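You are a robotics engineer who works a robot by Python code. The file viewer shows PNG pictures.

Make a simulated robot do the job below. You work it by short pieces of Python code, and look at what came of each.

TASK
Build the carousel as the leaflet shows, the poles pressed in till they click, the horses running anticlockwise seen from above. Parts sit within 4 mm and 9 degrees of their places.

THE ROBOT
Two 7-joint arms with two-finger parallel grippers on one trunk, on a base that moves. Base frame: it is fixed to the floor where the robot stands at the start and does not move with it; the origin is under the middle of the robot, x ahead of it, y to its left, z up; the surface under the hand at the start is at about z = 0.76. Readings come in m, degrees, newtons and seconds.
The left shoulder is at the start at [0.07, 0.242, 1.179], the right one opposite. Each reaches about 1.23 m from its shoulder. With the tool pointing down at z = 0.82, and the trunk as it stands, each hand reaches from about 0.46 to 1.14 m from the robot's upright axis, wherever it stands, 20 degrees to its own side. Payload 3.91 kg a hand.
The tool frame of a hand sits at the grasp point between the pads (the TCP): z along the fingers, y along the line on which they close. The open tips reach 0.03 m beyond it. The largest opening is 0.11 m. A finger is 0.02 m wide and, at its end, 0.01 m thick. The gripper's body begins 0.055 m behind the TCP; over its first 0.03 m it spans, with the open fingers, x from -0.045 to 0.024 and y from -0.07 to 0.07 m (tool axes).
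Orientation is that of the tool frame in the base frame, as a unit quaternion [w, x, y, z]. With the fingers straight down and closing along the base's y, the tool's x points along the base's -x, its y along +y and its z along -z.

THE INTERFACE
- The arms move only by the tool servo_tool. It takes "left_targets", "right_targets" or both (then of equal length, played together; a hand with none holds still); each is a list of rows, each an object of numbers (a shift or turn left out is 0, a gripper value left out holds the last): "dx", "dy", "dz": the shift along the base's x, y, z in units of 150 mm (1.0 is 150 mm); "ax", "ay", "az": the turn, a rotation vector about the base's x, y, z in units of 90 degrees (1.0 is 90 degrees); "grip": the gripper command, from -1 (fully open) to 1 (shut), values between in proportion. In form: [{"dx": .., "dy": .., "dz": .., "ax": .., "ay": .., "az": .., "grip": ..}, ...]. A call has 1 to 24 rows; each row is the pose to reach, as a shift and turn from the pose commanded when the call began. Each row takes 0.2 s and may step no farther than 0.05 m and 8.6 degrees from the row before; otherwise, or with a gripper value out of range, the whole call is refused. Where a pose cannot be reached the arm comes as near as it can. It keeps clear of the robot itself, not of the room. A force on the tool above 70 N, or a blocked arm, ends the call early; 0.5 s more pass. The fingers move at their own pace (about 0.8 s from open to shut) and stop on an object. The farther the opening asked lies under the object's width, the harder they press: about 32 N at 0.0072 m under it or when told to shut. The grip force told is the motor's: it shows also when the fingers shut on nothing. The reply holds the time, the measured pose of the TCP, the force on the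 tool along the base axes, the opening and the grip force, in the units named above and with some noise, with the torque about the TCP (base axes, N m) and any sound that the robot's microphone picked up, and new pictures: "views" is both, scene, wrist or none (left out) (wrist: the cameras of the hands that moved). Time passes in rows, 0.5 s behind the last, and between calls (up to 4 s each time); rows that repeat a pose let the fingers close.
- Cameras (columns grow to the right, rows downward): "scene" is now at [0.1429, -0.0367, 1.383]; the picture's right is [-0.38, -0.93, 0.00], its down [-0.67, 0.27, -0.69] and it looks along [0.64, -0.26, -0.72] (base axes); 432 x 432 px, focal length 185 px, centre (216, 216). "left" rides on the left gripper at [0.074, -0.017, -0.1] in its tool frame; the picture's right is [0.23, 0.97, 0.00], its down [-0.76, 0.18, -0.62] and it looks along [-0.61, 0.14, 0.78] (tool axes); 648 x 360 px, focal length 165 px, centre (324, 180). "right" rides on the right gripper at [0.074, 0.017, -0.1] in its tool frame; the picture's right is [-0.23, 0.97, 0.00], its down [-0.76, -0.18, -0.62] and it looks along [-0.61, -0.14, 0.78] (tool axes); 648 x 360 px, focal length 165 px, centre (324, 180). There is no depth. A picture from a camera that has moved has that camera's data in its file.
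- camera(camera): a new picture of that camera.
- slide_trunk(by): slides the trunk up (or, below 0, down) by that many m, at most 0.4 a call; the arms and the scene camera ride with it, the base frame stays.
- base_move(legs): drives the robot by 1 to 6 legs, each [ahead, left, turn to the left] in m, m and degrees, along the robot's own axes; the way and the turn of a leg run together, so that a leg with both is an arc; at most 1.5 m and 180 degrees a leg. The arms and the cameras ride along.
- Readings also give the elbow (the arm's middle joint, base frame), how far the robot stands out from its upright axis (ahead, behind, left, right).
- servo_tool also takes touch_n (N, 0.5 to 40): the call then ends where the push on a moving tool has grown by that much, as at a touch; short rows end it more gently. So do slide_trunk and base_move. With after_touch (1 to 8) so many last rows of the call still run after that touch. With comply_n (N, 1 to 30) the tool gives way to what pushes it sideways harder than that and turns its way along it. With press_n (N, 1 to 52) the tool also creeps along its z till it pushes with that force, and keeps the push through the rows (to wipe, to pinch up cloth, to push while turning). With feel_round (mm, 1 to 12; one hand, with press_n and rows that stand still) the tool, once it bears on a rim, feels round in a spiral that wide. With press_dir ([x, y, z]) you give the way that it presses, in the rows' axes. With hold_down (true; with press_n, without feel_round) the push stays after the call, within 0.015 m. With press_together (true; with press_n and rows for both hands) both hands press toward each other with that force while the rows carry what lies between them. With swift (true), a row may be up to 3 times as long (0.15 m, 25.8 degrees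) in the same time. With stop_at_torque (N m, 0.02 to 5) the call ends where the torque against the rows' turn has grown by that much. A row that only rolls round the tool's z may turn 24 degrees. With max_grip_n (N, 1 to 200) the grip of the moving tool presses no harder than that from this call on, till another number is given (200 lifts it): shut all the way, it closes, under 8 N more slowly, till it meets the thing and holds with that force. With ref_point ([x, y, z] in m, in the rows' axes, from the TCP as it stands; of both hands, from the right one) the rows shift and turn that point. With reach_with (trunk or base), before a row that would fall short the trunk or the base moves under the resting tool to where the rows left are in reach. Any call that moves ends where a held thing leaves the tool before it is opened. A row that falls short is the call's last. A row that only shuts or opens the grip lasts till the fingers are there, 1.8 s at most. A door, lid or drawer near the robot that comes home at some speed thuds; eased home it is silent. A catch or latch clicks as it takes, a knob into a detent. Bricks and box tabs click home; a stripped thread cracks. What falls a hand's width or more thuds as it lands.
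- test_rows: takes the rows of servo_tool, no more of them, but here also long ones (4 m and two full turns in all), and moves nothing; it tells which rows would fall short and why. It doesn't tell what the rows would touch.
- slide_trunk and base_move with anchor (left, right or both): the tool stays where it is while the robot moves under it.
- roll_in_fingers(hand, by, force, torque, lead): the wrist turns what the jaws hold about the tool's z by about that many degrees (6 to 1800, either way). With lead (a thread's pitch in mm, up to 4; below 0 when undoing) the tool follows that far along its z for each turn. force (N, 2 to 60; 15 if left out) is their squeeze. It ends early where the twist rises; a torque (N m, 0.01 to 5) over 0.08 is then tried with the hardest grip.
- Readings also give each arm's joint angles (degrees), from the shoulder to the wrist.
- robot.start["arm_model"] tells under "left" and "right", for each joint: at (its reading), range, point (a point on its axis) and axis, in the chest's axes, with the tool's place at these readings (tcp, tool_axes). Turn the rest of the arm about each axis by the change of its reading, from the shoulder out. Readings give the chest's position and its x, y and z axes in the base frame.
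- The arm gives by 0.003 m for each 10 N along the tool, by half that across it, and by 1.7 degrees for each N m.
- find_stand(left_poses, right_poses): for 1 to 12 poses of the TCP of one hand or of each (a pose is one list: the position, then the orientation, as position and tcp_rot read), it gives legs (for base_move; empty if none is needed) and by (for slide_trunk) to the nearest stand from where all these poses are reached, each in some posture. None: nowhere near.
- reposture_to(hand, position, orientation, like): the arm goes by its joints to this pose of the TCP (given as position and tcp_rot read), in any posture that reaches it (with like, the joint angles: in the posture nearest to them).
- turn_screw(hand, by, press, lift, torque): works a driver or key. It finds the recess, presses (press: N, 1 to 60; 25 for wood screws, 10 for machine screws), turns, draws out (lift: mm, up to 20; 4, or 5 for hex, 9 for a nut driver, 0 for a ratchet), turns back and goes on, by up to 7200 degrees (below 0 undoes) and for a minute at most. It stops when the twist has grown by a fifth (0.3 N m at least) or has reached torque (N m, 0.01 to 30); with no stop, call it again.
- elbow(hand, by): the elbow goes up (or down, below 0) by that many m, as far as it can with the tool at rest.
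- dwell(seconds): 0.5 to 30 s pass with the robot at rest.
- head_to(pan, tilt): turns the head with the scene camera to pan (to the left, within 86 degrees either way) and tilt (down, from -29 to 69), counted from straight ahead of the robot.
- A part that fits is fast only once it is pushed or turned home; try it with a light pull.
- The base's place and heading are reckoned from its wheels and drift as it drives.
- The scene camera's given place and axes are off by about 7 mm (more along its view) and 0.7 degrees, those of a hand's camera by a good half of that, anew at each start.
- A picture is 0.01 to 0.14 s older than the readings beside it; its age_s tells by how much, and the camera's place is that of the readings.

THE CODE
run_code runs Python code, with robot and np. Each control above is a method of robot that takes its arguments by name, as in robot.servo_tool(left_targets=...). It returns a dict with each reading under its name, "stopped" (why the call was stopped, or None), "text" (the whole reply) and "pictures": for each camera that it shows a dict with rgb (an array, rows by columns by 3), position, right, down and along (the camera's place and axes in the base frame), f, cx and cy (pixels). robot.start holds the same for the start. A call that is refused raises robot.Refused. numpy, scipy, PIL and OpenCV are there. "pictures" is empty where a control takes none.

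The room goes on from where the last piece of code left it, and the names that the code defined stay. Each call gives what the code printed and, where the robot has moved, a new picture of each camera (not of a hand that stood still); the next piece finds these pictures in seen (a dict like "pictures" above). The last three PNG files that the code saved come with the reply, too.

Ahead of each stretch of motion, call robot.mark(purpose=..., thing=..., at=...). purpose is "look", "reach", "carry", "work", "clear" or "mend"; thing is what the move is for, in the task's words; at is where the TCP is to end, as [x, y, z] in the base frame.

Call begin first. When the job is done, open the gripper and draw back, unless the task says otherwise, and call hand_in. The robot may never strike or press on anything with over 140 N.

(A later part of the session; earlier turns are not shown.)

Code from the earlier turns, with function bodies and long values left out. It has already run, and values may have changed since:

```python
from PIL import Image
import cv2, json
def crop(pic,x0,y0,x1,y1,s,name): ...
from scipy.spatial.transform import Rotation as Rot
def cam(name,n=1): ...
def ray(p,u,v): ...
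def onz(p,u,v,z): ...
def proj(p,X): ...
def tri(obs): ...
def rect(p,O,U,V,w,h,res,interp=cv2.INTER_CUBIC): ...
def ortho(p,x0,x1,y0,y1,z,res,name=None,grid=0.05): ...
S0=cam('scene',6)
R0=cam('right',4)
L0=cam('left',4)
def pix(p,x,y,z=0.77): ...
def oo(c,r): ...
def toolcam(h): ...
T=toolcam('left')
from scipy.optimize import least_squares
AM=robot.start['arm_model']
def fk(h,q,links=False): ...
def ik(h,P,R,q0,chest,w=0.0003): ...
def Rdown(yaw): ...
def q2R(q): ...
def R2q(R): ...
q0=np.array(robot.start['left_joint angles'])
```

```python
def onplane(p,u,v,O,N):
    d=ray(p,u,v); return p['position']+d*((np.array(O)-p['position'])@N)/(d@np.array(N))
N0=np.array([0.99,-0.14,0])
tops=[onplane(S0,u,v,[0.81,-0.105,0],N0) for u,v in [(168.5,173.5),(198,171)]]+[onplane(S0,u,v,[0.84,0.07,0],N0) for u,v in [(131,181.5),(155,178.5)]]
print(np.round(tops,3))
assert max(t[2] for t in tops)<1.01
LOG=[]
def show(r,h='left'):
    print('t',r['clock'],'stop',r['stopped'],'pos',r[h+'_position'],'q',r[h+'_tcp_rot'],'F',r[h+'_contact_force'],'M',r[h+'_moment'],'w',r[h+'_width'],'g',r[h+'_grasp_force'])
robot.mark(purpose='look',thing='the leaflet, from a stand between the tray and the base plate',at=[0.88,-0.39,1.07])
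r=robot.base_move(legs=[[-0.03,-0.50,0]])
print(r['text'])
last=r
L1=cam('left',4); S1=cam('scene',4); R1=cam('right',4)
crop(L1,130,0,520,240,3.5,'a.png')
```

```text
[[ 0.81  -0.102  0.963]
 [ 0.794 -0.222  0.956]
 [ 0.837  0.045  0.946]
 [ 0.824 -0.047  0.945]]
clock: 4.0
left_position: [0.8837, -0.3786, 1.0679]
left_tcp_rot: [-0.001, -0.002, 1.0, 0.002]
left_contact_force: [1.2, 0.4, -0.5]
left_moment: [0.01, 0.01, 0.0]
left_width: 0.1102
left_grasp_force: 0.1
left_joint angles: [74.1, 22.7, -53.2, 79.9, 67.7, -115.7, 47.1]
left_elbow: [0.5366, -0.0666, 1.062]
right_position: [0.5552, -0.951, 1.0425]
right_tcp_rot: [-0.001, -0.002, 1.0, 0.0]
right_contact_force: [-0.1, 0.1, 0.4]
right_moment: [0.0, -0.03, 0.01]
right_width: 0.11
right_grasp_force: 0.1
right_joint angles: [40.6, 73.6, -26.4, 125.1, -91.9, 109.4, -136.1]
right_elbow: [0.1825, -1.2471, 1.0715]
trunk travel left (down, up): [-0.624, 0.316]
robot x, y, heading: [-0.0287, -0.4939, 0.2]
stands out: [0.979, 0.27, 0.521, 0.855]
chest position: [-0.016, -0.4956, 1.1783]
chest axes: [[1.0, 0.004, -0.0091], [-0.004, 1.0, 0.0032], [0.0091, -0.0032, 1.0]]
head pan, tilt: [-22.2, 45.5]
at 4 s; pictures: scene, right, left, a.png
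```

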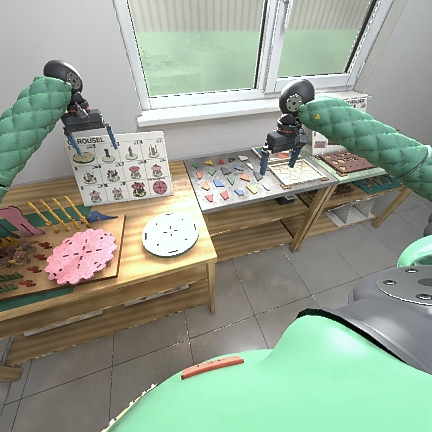

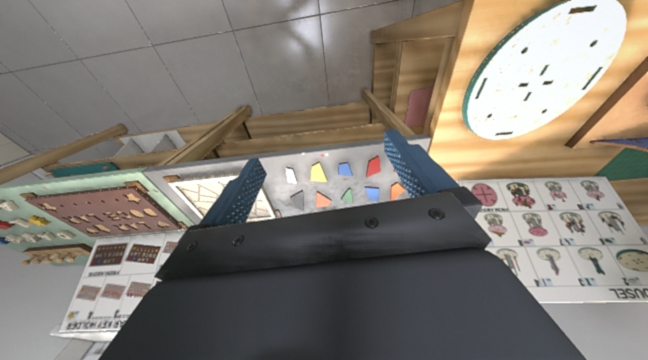

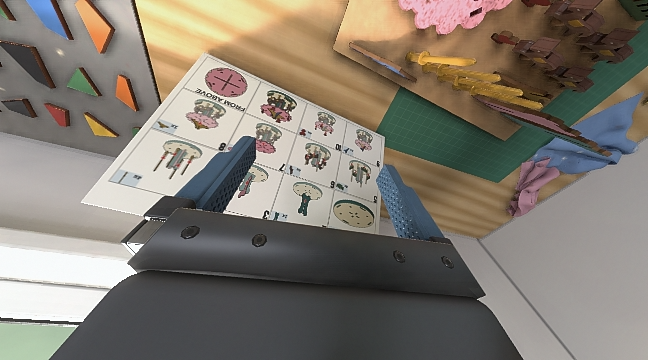

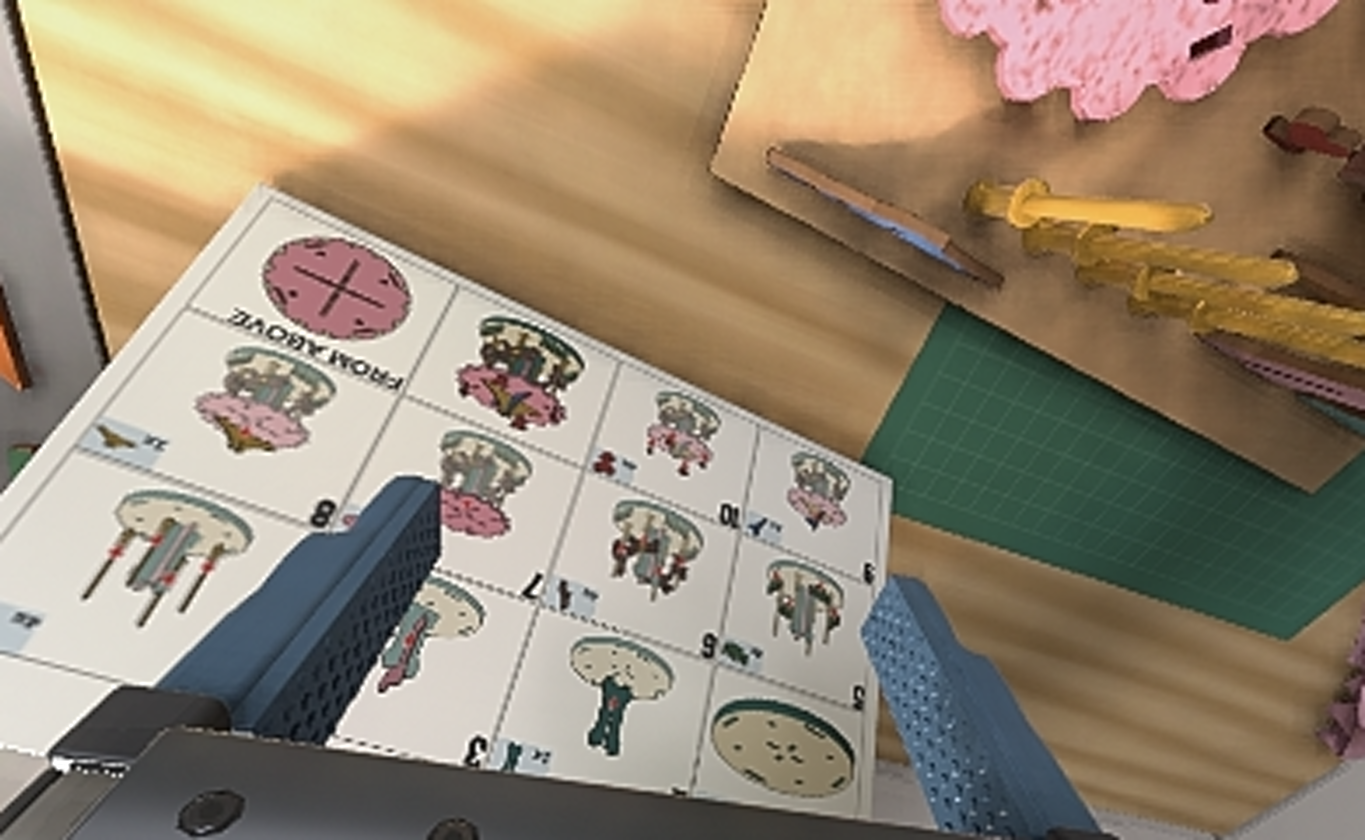

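```python
def leafrect(p,corners,W=1720,H=1240):
    Hm=cv2.getPerspectiveTransform(np.float32([c[1] for c in corners])*[W,H].__class__([W,H]) if False else np.float32([[c[1][0]*W,c[1][1]*H] for c in corners]),np.float32([c[0] for c in corners]))
    return cv2.warpPerspective(p['rgb'],Hm,(W,H),flags=cv2.INTER_LANCZOS4|cv2.WARP_INVERSE_MAP)
im=leafrect(L1,[((204.5,52.3),(1,1)),((384.5,137.5),(0,1)),((81,202),(1,0)),((378,246),(0,0))])
Image.fromarray(im).save('a.png')
crop(L1,330,0,620,180,5,'b.png')
```

```text
at 4 s; pictures: a.png, b.png
```

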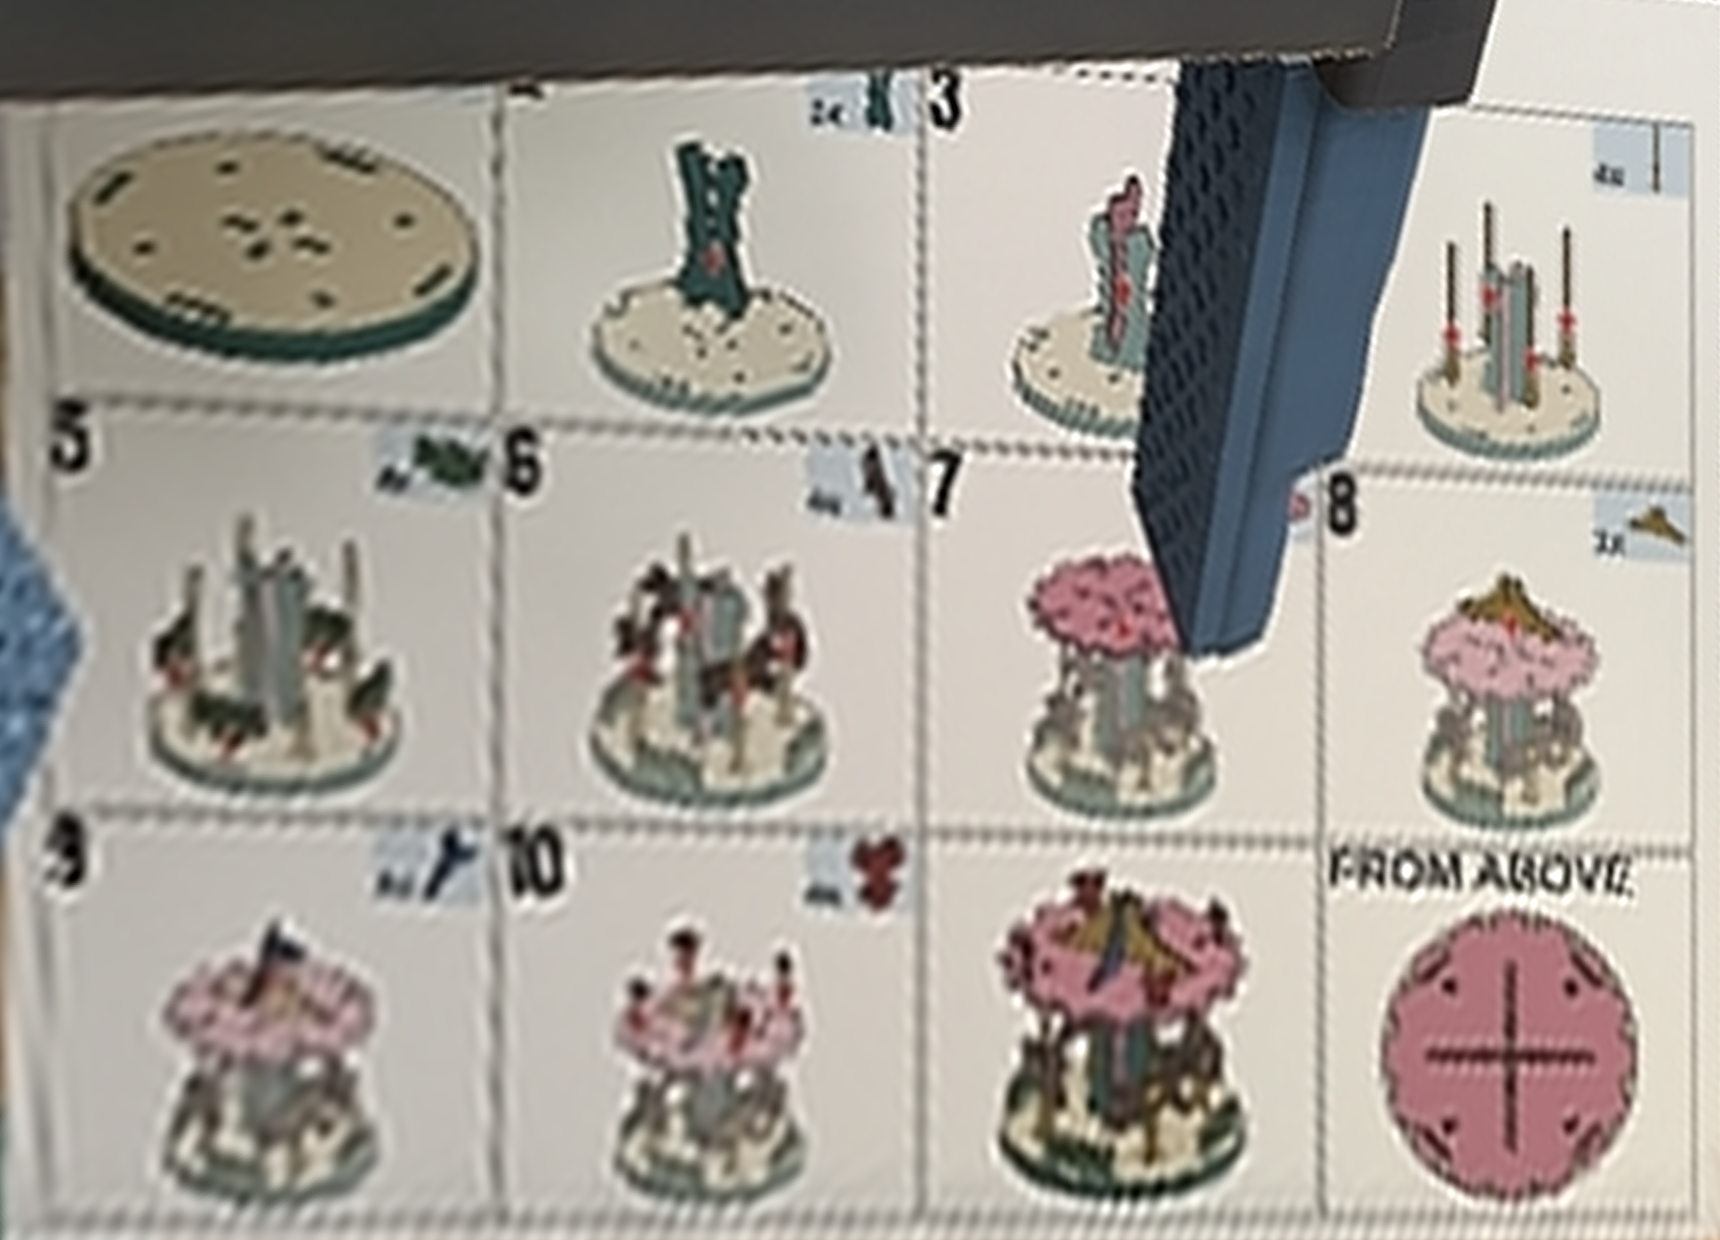

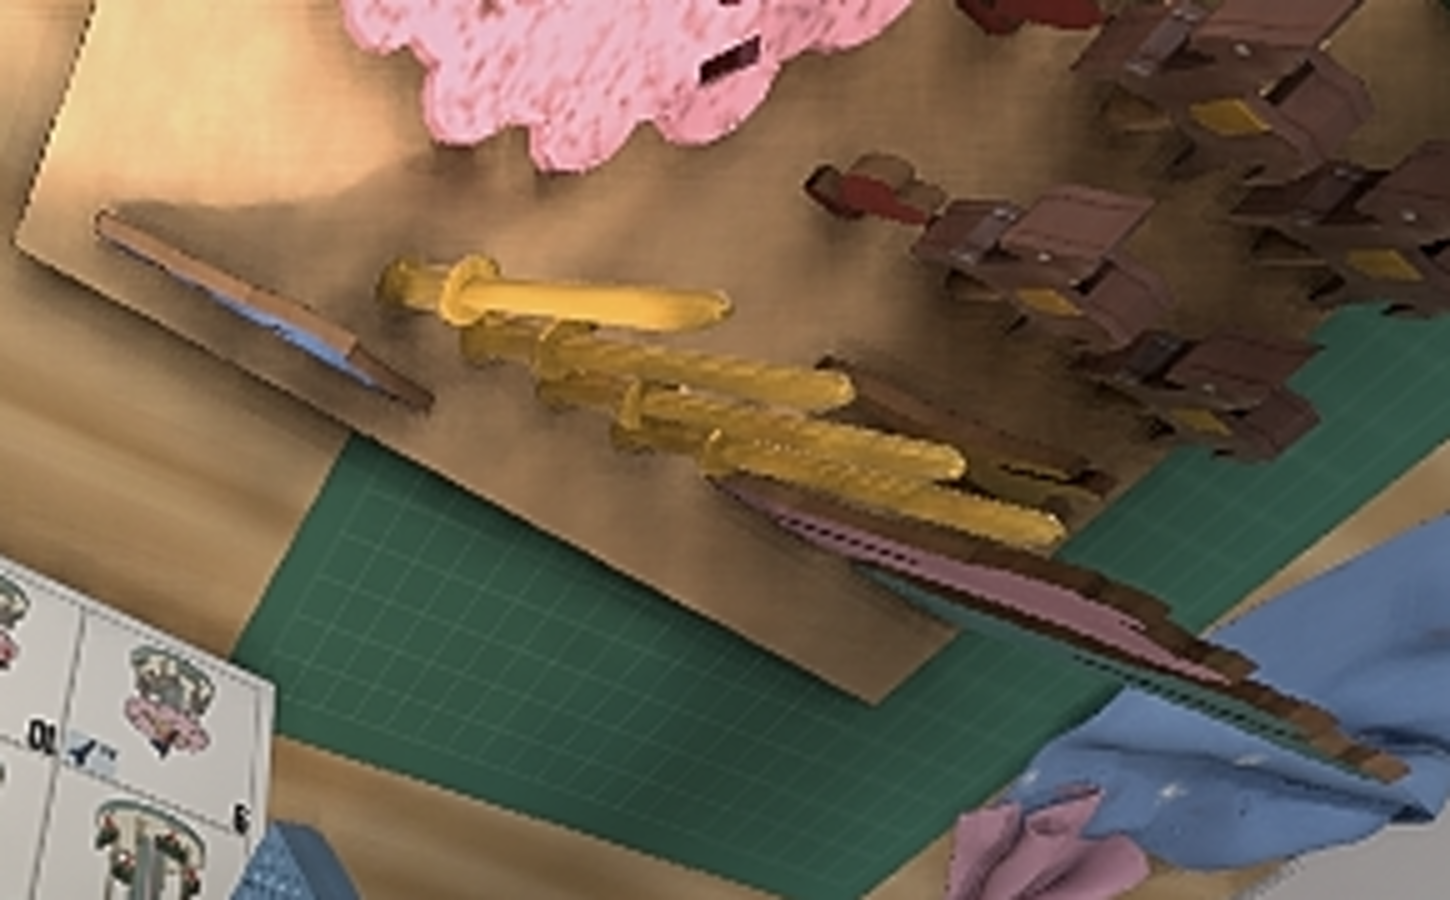

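```python
def cpx(x,y,x0,y0,s): return (x+0.5)/s-0.5+x0,(y+0.5)/s-0.5+y0
for b,c,t in [((402,285),(470,292),(725,308)),((482,338),(565,348),(848,388)),((555,385),(632,405),(960,462)),((632,428),(720,452),(1058,528))]:
    B=onz(L1,*cpx(*b,330,0,5),0.775)
    out=[]
    for k in (c,t):
        d=ray(L1,*cpx(*k,330,0,5)); s=((B-L1['position'])[:2]@d[:2])/(d[:2]@d[:2]); out.append((L1['position']+s*d).round(4))
    print(B.round(4),out)
crop(L1,395,35,555,120,10,'a.png')
crop(S1,0,185,130,260,12,'b.png')
crop(R0,425,140,560,215,12,'c.png')
```

```text
[ 0.7829 -0.2311  0.775 ] [array([ 0.7832, -0.231 ,  0.83  ]), array([ 0.7821, -0.2312,  0.9464])]
[ 0.7907 -0.191   0.775 ] [array([ 0.7895, -0.1911,  0.8318]), array([ 0.7882, -0.1913,  0.946 ])]
[ 0.7979 -0.1523  0.775 ] [array([ 0.7984, -0.1523,  0.8254]), array([ 0.7946, -0.1526,  0.9472])]
[ 0.8038 -0.1106  0.775 ] [array([ 0.8039, -0.1106,  0.8268]), array([ 0.8008, -0.1107,  0.9447])]
at 4 s; pictures: a.png, b.png, c.png
```

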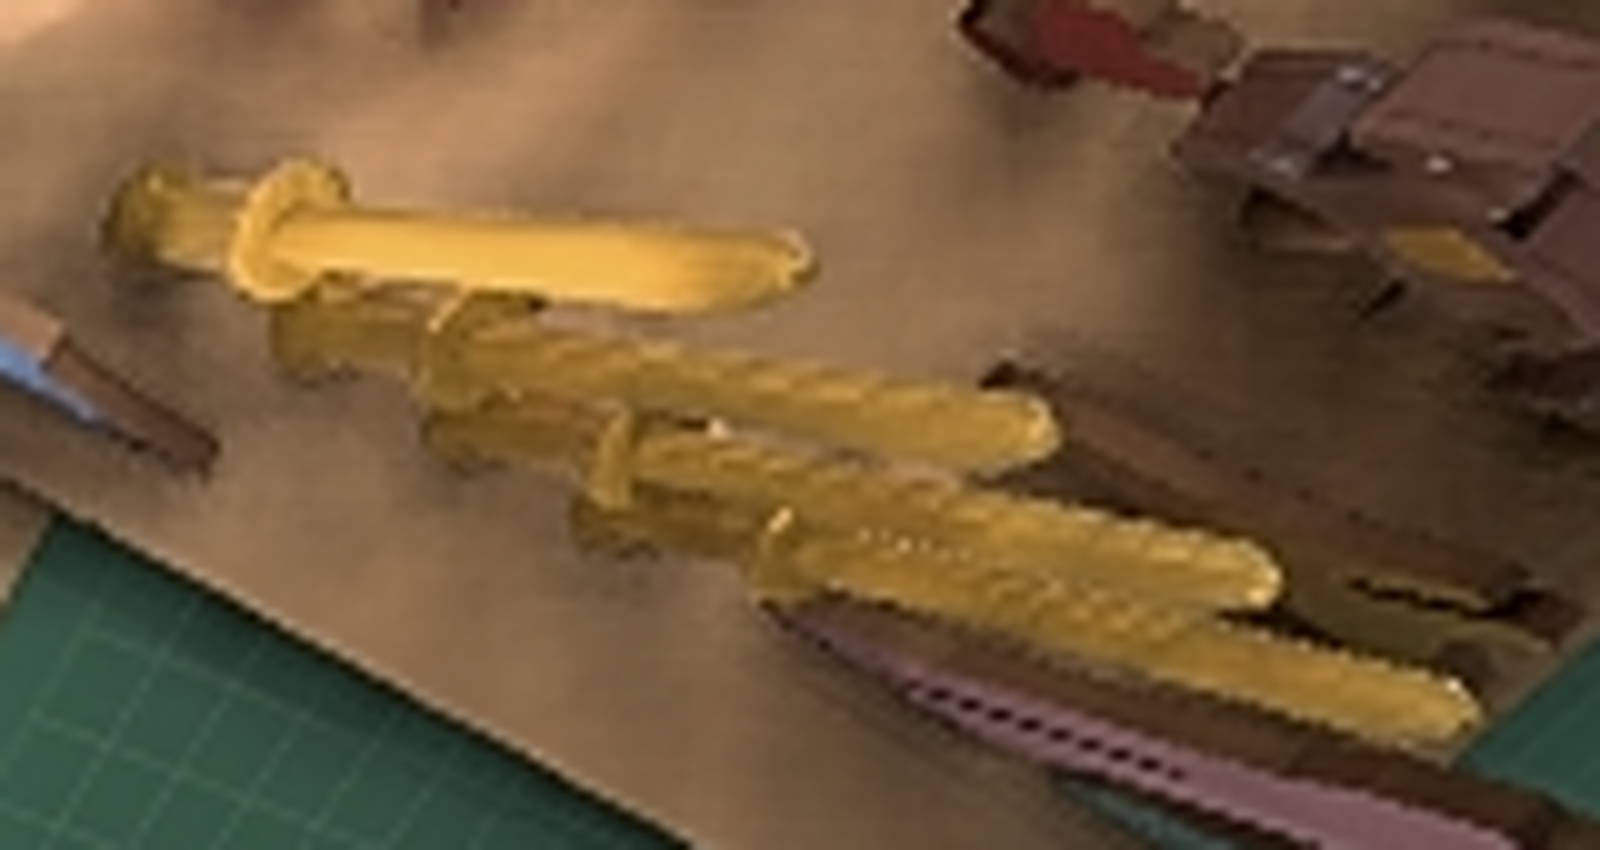

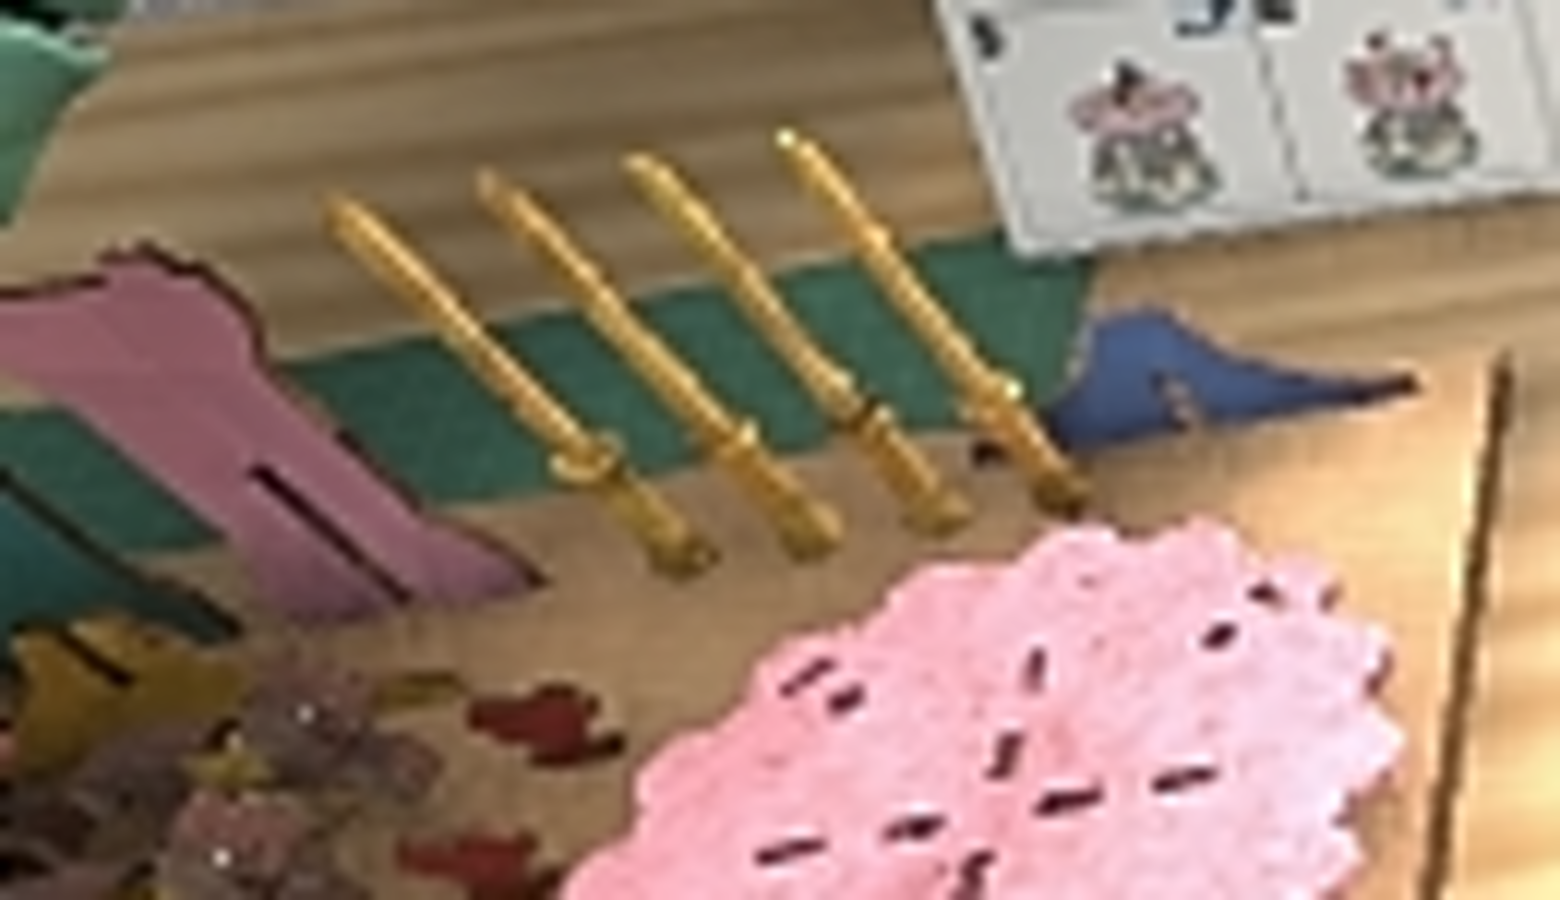

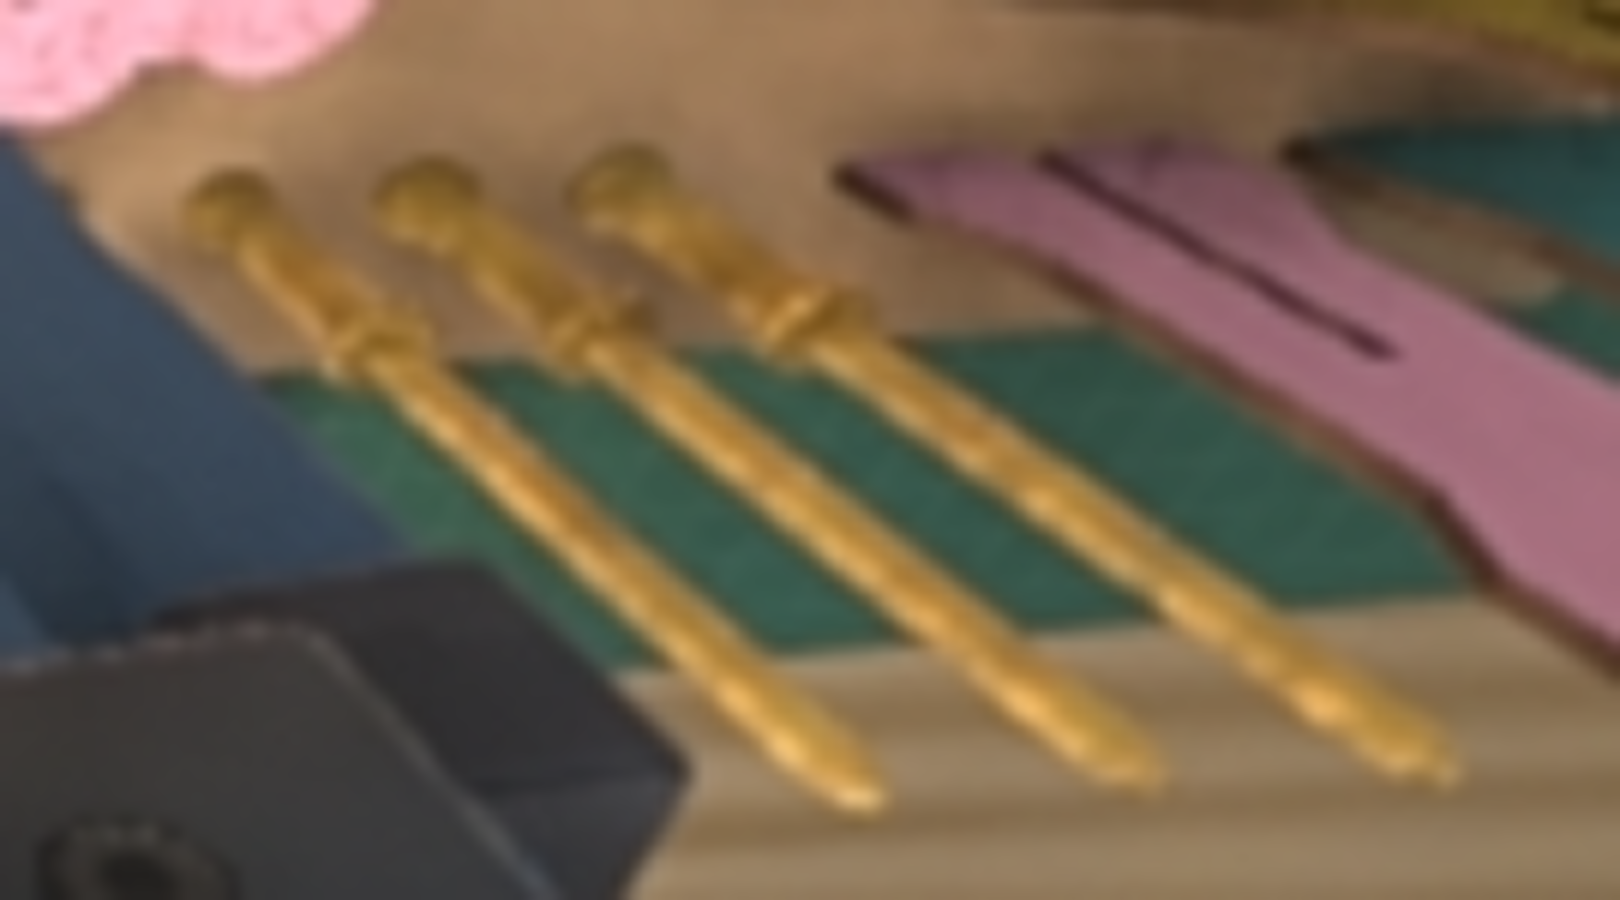

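```python
ps=[robot.camera(camera='left') for i in range(6)]
print(ps[0].keys())
for r in ps:
    p=r['pictures']['left']; print(p['position'],p['right'],p['along'],p['age_s'])
ortho(L1,0.65,1.05,-0.45,0.25,0.761,0.0005,'a.png')
ortho(L0,0.75,1.1,-0.25,0.35,0.761,0.0005,'b.png')
print(last['left_joint angles'])
```

```text
dict_keys(['stopped', 'text', 'taken', 'pictures'])
[ 0.8103 -0.3953  1.1687] [-0.2301  0.9732  0.0031] [ 0.6049  0.1455 -0.7829] 0.036
[ 0.8103 -0.3953  1.1687] [-0.2301  0.9732  0.0031] [ 0.6049  0.1455 -0.7829] 0.036
[ 0.8103 -0.3953  1.1687] [-0.2301  0.9732  0.0031] [ 0.6049  0.1455 -0.7829] 0.036
[ 0.8103 -0.3953  1.1687] [-0.2301  0.9732  0.0031] [ 0.6049  0.1455 -0.7829] 0.036
[ 0.8103 -0.3953  1.1687] [-0.2301  0.9732  0.0031] [ 0.6049  0.1455 -0.7829] 0.036
[ 0.8103 -0.3953  1.1687] [-0.2301  0.9732  0.0031] [ 0.6049  0.1455 -0.7829] 0.036
[74.1, 22.7, -53.2, 79.9, 67.7, -115.7, 47.1]
at 4 s; pictures: a.png, b.png
```

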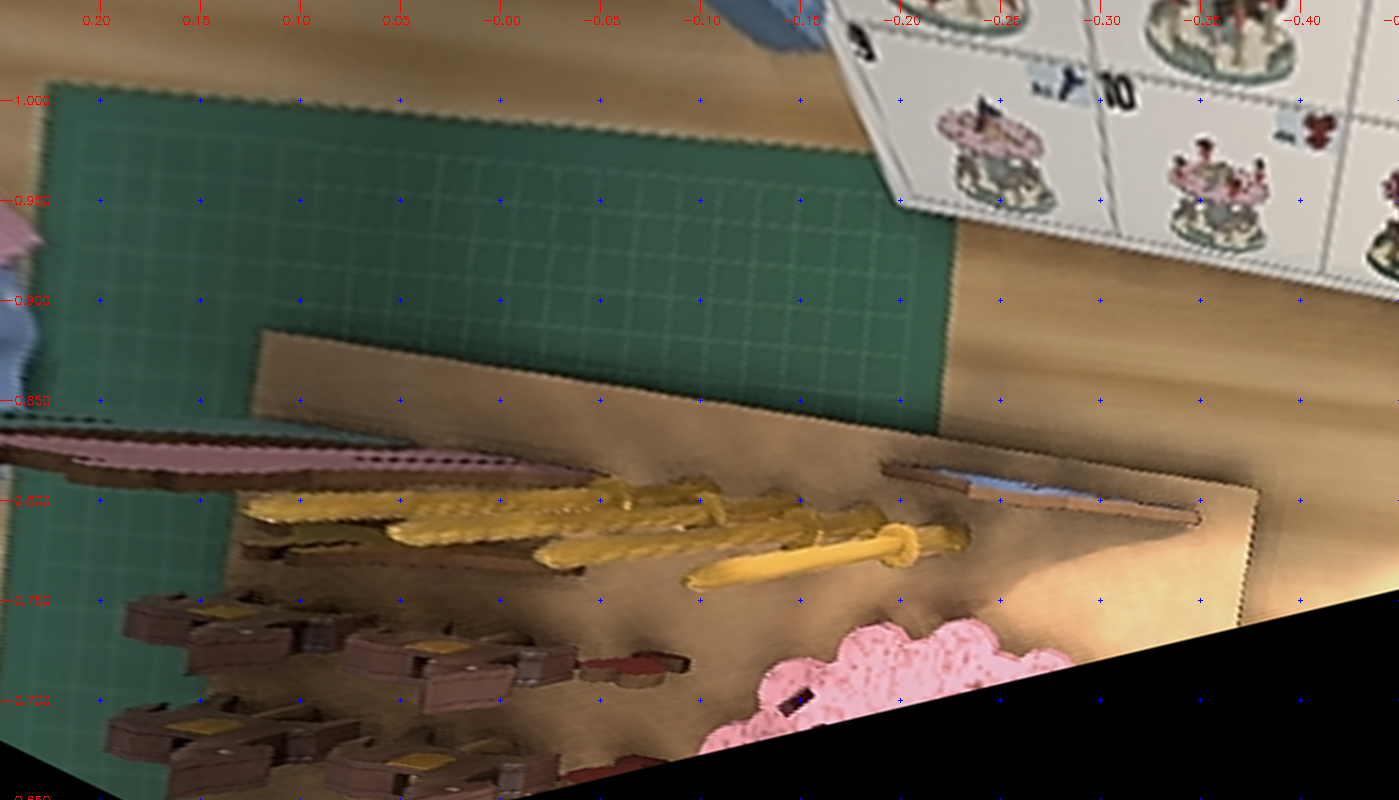

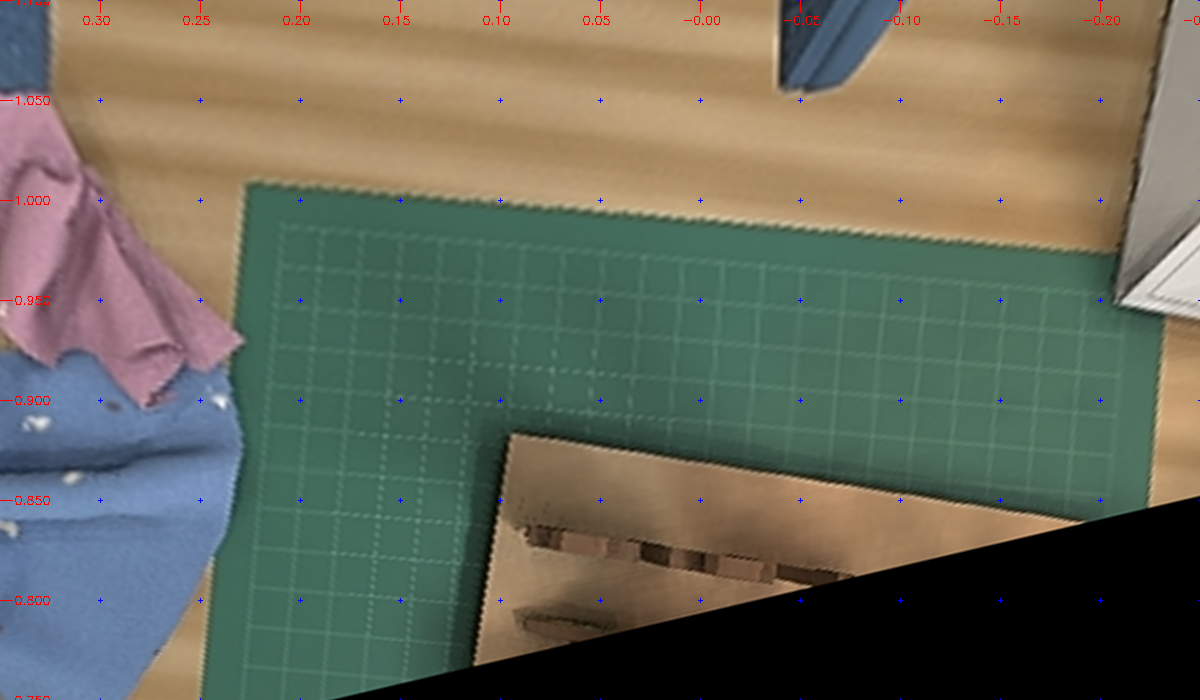

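```python
from scipy.spatial.transform import Slerp
def meas(r,h='left'): return np.array(r[h+'_position'],float),q2R(r[h+'_tcp_rot'])
CMD={h:meas(last,h) for h in ('left','right')}
GRIP={'left':-1.0,'right':-1.0}
def gw(w): return float(np.clip(1-2*w/0.11,-1,1))
def rv(R): return Rot.from_matrix(R).as_rotvec()
def mkpath(P0,R0,wps,step=0.04,astep=7.5,blend=0.04,ease=True,nmin=1):
    Ps=[np.array(P0,float)]+[np.array(w[0],float) for w in wps]; Rs=[R0]
    for w in wps: Rs.append(Rs[-1] if w[1] is None else w[1])
    seg=[max(np.linalg.norm(Ps[i+1]-Ps[i])/step,np.degrees(np.linalg.norm(rv(Rs[i+1]@Rs[i].T)))/astep,1e-4) for i in range(len(wps))]
    S=np.r_[0,np.cumsum(seg)]; sl=Slerp(S,Rot.from_matrix(np.array(Rs)))
    lin=lambda s:np.array([np.interp(s,S,[p[k] for p in Ps]) for k in range(3)])
    def pos(s):
        for i in range(1,len(Ps)-1):
            b=min(blend/step,seg[i-1]/2,seg[i]/2)
            if b>1e-6 and abs(s-S[i])<b:
                t=(s-S[i]+b)/(2*b); return (1-t)**2*lin(S[i]-b)+2*t*(1-t)*Ps[i]+t*t*lin(S[i]+b)
        return lin(s)
    n=max(nmin,int(np.ceil(S[-1]+(1.4 if ease and S[-1]>1.5 else 0))))
    v=np.ones(n)
    if ease and n>=3: v[0]=0.5; v[-1]=0.35
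    if ease and n>=5: v[-2]=0.75
    s=np.minimum(np.cumsum(v)/v.sum()*S[-1],S[-1])
    return [(pos(x),sl(x).as_matrix()) for x in s],s/S[-1]
def torows(P0,R0,poses,grips=None):
    rows=[]
    for i,(P,R) in enumerate(poses):
        d=(P-P0)/0.15; a=rv(R@R0.T)/(np.pi/2)
        row=dict(dx=float(d[0]),dy=float(d[1]),dz=float(d[2]),ax=float(a[0]),ay=float(a[1]),az=float(a[2]))
        if grips is not None and grips[i] is not None: row['grip']=float(grips[i])
        rows.append(row)
    return rows
def after(r,h,tgt,quiet=False):
    global last
    last=r; P,R=meas(r,h)
    if r['stopped'] or tgt is None: CMD[h]=(P,R)
    else: CMD[h]=tgt
    e=(P-CMD[h][0])*1000; ea=np.degrees(rv(R@CMD[h][1].T))
    LOG.append((r['clock'],h,P,R,CMD[h],r['stopped']))
    extra=[l for l in r['text'].split('\n') if not any(l.startswith(k) for k in ('clock','left_','right_','trunk travel','robot x','stands out','chest','head pan'))]
    if not quiet: print('t%.1f %s P%s err%s ang%s F%s M%s w%.4f g%.1f q%s elb%s'%(r['clock'],h,P.round(4),e.round(1),ea.round(2),r[h+'_contact_force'],r[h+'_moment'],r[h+'_width'],r[h+'_grasp_force'],np.round(r[h+'_joint angles']).astype(int),np.round(r[h+'_elbow'],2)),'| STOP:' if r['stopped'] else '',r['stopped'] or '',' '.join(extra))
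    return r
def go(wps,h='left',width=None,gspan=(0.0,0.6),step=0.04,astep=7.5,blend=0.04,ease=True,nmin=1,test=False,hold=0,**kw):
    P0,R0=CMD[h]
    poses,fr=mkpath(P0,R0,wps,step,astep,blend,ease,nmin)
    grips=None
    if width is not None:
        g1=gw(width); g0=GRIP[h]
        grips=[g0+(g1-g0)*float(np.clip((f-gspan[0])/(gspan[1]-gspan[0]+1e-9),0,1)) for f in fr]
    poses=poses+[poses[-1]]*hold
    if grips: grips=grips+[grips[-1]]*hold
    if test:
        k=max(1,int(np.ceil(len(poses)/24))); pp=poses[::-1][::k][::-1]
        return robot.test_rows(**{h+'_targets':torows(P0,R0,pp)})['text']
    nch=int(np.ceil(len(poses)/24)); per=int(np.ceil(len(poses)/nch))
    for i in range(0,len(poses),per):
        P0,R0=CMD[h]
        r=robot.servo_tool(**{h+'_targets':torows(P0,R0,poses[i:i+per],grips[i:i+per] if grips else None)},**kw)
        if grips: GRIP[h]=grips[i:i+per][-1]
        after(r,h,poses[i:i+per][-1])
        if r['stopped']: break
    return r
PICS={}
def snap(name,h='left',n=3):
    p=cam(h,n); p['h']=h
    if h!='scene':
        p['tcp']=meas(last,h); p['cmd']=CMD[h]; p['w']=last[h+'_width']
    PICS[name]=p; return p
print(go([((0.83,0.052,1.04),Rdown(81))],test=True))
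robot.mark(purpose='reach',thing='teal centre panel',at=[0.826,0.052,0.935])
go([((0.83,-0.24,1.06),Rdown(150))]); A1=snap('A1')
go([((0.80,-0.08,1.05),Rdown(115))]); A2=snap('A2')
crop(A1,0,0,648,260,2.5,'a.png');crop(A2,0,0,648,260,2.5,'b.png')
```

```text
every row is in reach
t6.2 left P[ 0.8311 -0.2378  1.0621] err[1.1 2.2 2.1] ang[ 0.19 -0.17 -0.13] F[0.3, -0.3, 0.3] M[0.01, 0.0, -0.02] w0.1102 g0.0 q[  84   42  -71   91   85 -104   17] elb[0.46 0.09 1.14]   left joints allow a turn about the tool's z of: [180.0, -150.0]
t8.6 left P[ 0.7982 -0.078   1.0511] err[-1.8  2.   1.1] ang[-0.23  0.28  0.16] F[0.2, -0.1, -0.4] M[-0.01, -0.01, 0.01] w0.1102 g0.1 q[  81   56  -70   93   86 -102  -29] elb[0.37 0.18 1.14]   left joints allow a turn about the tool's z of: [140.0, -200.0]
at 9 s; pictures: scene, left, a.png, b.png
```

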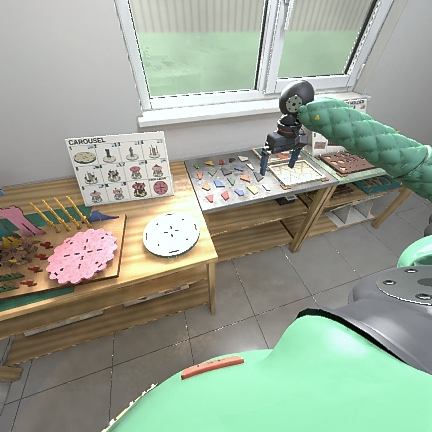

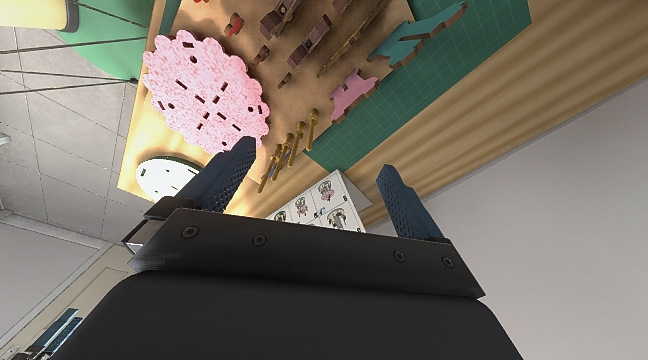

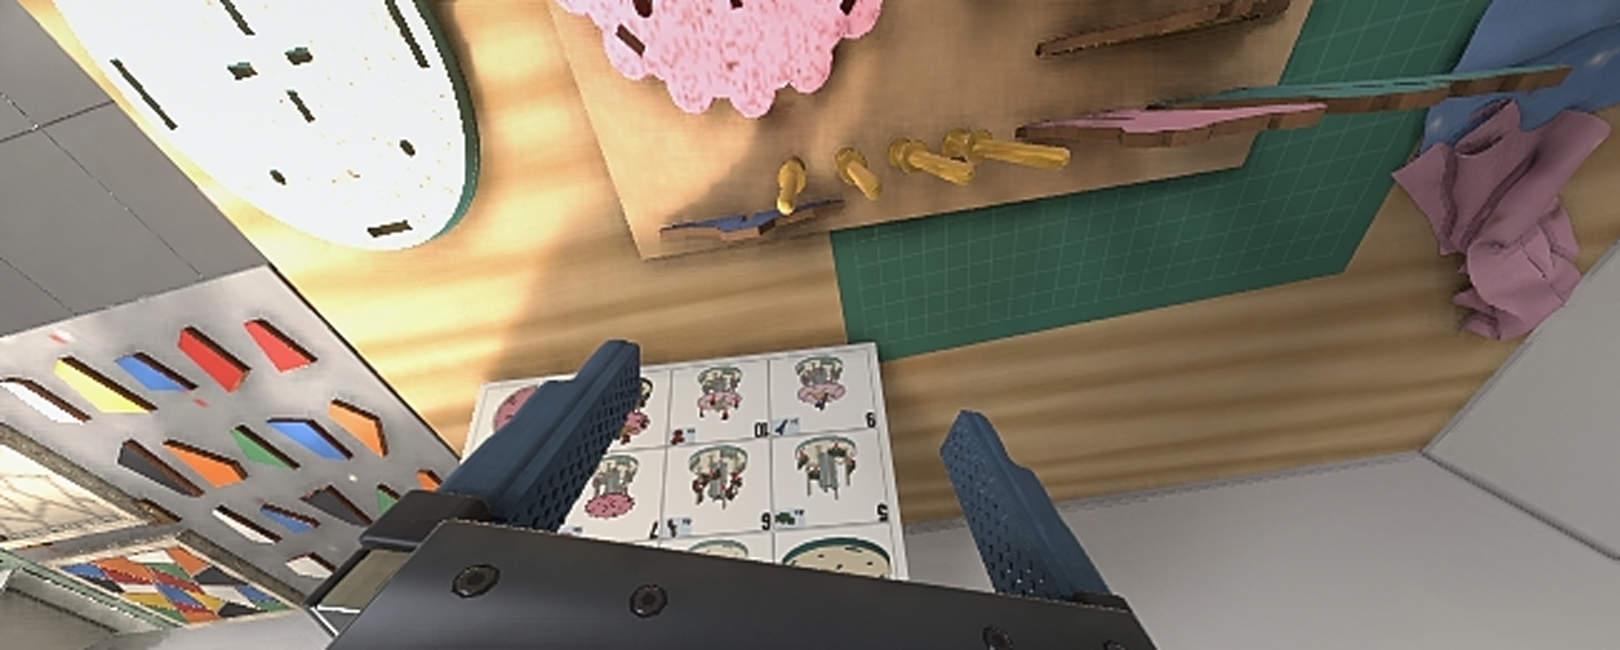

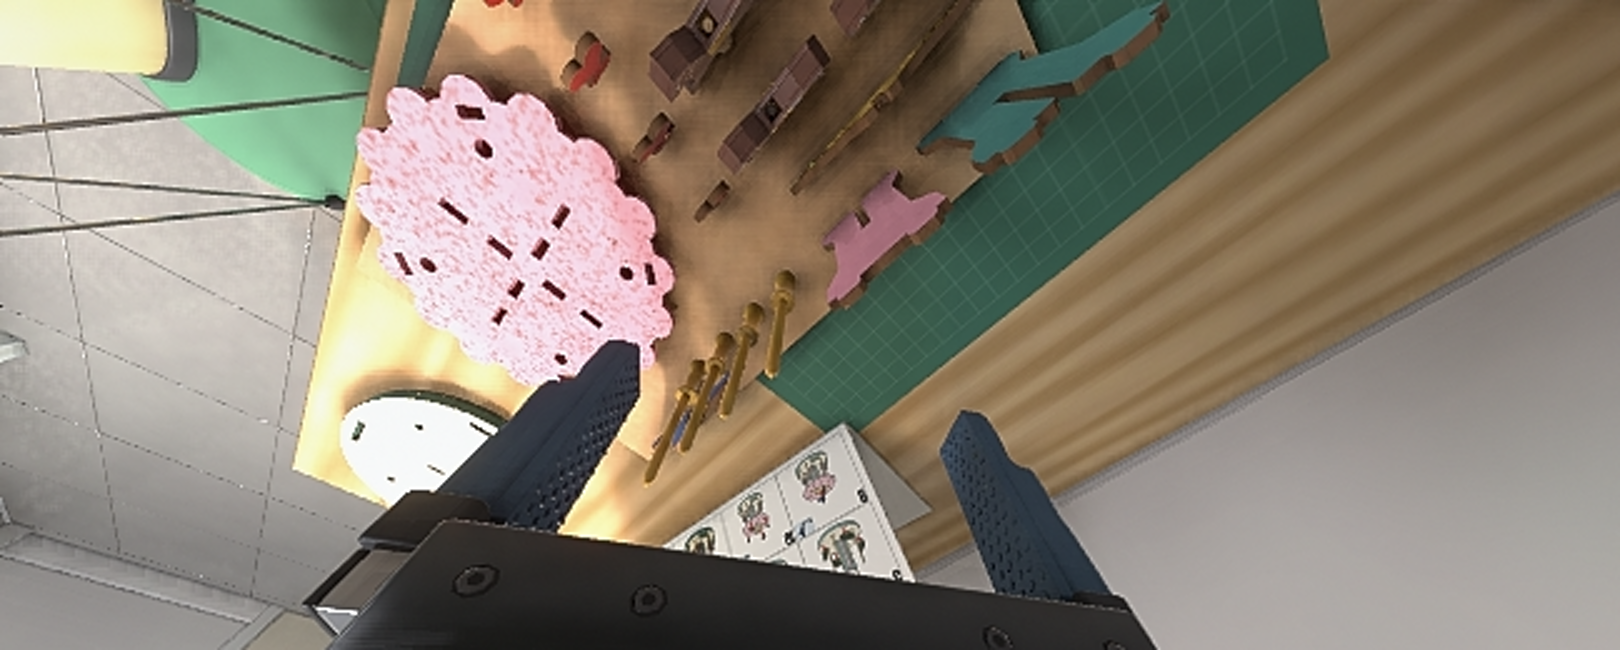

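```python
for i in range(5):
    r=robot.dwell(seconds=0.5); after(r,'left',CMD['left'])
    p=robot.camera(camera='left')['pictures']['left']; print('   ',p['position'],p['right'],p['along'], r['chest position'], r['robot x, y, heading'])
print(A2['position'],A2['right'],A2['along'])
A2b=snap('A2b')
def shift(a,b,box):
    x0,y0,x1,y1=box
    ga=cv2.cvtColor(a['rgb'],cv2.COLOR_RGB2GRAY).astype(np.float32)[y0:y1,x0:x1]; gb=cv2.cvtColor(b['rgb'],cv2.COLOR_RGB2GRAY).astype(np.float32)[y0:y1,x0:x1]
    W=np.eye(2,3,dtype=np.float32)
    cc,W=cv2.findTransformECC(ga,gb,W,cv2.MOTION_TRANSLATION,(3,100,1e-6),None,3); return cc,W[:,2]
print(shift(A2,A2b,(150,20,260,130)),shift(A2,A2b,(320,0,480,120)))
```

```text
t9.1 left P[ 0.7983 -0.0781  1.051 ] err[-1.7  1.9  1. ] ang[-0.23  0.28  0.16] F[-0.6, 0.0, -0.9] M[-0.01, 0.04, -0.01] w0.1102 g0.1 q[  81   56  -70   93   86 -102  -29] elb[0.37 0.18 1.14]   
    [ 0.7496 -0.0181  1.1515] [ 0.7859  0.6183 -0.0082] [ 0.3808 -0.4943 -0.7815] [-0.018, -0.4922, 1.179] [-0.0287, -0.4937, 0.2]
t9.6 left P[ 0.7983 -0.0781  1.051 ] err[-1.7  1.9  1. ] ang[-0.23  0.28  0.16] F[0.5, -0.1, 0.2] M[-0.01, 0.0, 0.03] w0.1102 g0.1 q[  81   56  -70   93   86 -102  -29] elb[0.37 0.18 1.14]   
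    [ 0.7496 -0.0181  1.1515] [ 0.7858  0.6184 -0.0082] [ 0.3808 -0.4942 -0.7815] [-0.018, -0.4922, 1.179] [-0.0287, -0.4937, 0.2]
t10.1 left P[ 0.7983 -0.0781  1.0511] err[-1.7  1.9  1.1] ang[-0.23  0.28  0.16] F[0.0, -0.5, -0.4] M[0.0, 0.05, 0.0] w0.1102 g0.0 q[  81   56  -70   93   86 -102  -29] elb[0.37 0.18 1.14]   
    [ 0.7496 -0.0181  1.1515] [ 0.7858  0.6184 -0.0082] [ 0.3808 -0.4942 -0.7815] [-0.018, -0.4922, 1.179] [-0.0287, -0.4937, 0.2]
t10.7 left P[ 0.7983 -0.0781  1.0511] err[-1.7  1.9  1.1] ang[-0.23  0.28  0.16] F[-0.1, -0.3, -1.0] M[0.0, -0.01, 0.0] w0.1102 g0.0 q[  81   56  -70   93   86 -102  -29] elb[0.37 0.18 1.14]   
    [ 0.7496 -0.0181  1.1515] [ 0.7858  0.6184 -0.0081] [ 0.3808 -0.4942 -0.7815] [-0.018, -0.4922, 1.179] [-0.0287, -0.4937, 0.2]
t11.2 left P[ 0.7983 -0.0781  1.0511] err[-1.7  1.9  1.1] ang[-0.23  0.28  0.16] F[0.6, 0.2, -0.5] M[-0.01, 0.03, 0.01] w0.1102 g0.1 q[  81   56  -70   93   86 -102  -29] elb[0.37 0.18 1.14]   
    [ 0.7496 -0.0181  1.1515] [ 0.7858  0.6184 -0.0081] [ 0.3809 -0.4942 -0.7815] [-0.018, -0.4922, 1.179] [-0.0287, -0.4937, 0.2]
[ 0.7495 -0.018   1.1515] [ 0.786   0.6182 -0.008 ] [ 0.3808 -0.4943 -0.7814]
(0.9972775558537887, array([-0.07704259, -0.15643433], dtype=float32)) (0.9967416935496084, array([ 0.05351117, -0.17220435], dtype=float32))
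at 11 s; pictures: scene
```

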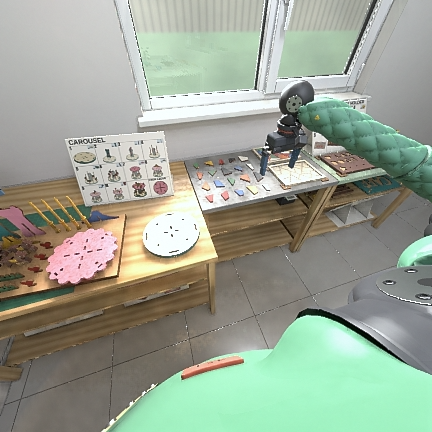

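```python
go([((0.826,0.05,1.03),Rdown(81))],width=0.04,hold=1); A3=snap('A3')
crop(A3,130,0,520,240,4,'a.png')
ortho(A3,0.5,1.05,-0.45,0.25,0.781,0.0005,'b.png')
ortho(A2b,0.5,1.05,-0.45,0.25,0.781,0.0005,'c.png')
```

```text
t13.0 left P[0.824  0.0522 1.0318] err[-2.   2.2  1.8] ang[0.09 0.07 0.08] F[0.2, 0.1, 0.3] M[0.0, -0.03, -0.01] w0.0398 g0.0 q[  82   59  -72   82   84 -100  -77] elb[0.34 0.2  1.14]   left joints allow a turn about the tool's z of: [90.0, -250.0]
at 13 s; pictures: scene, left, a.png, b.png, c.png
```

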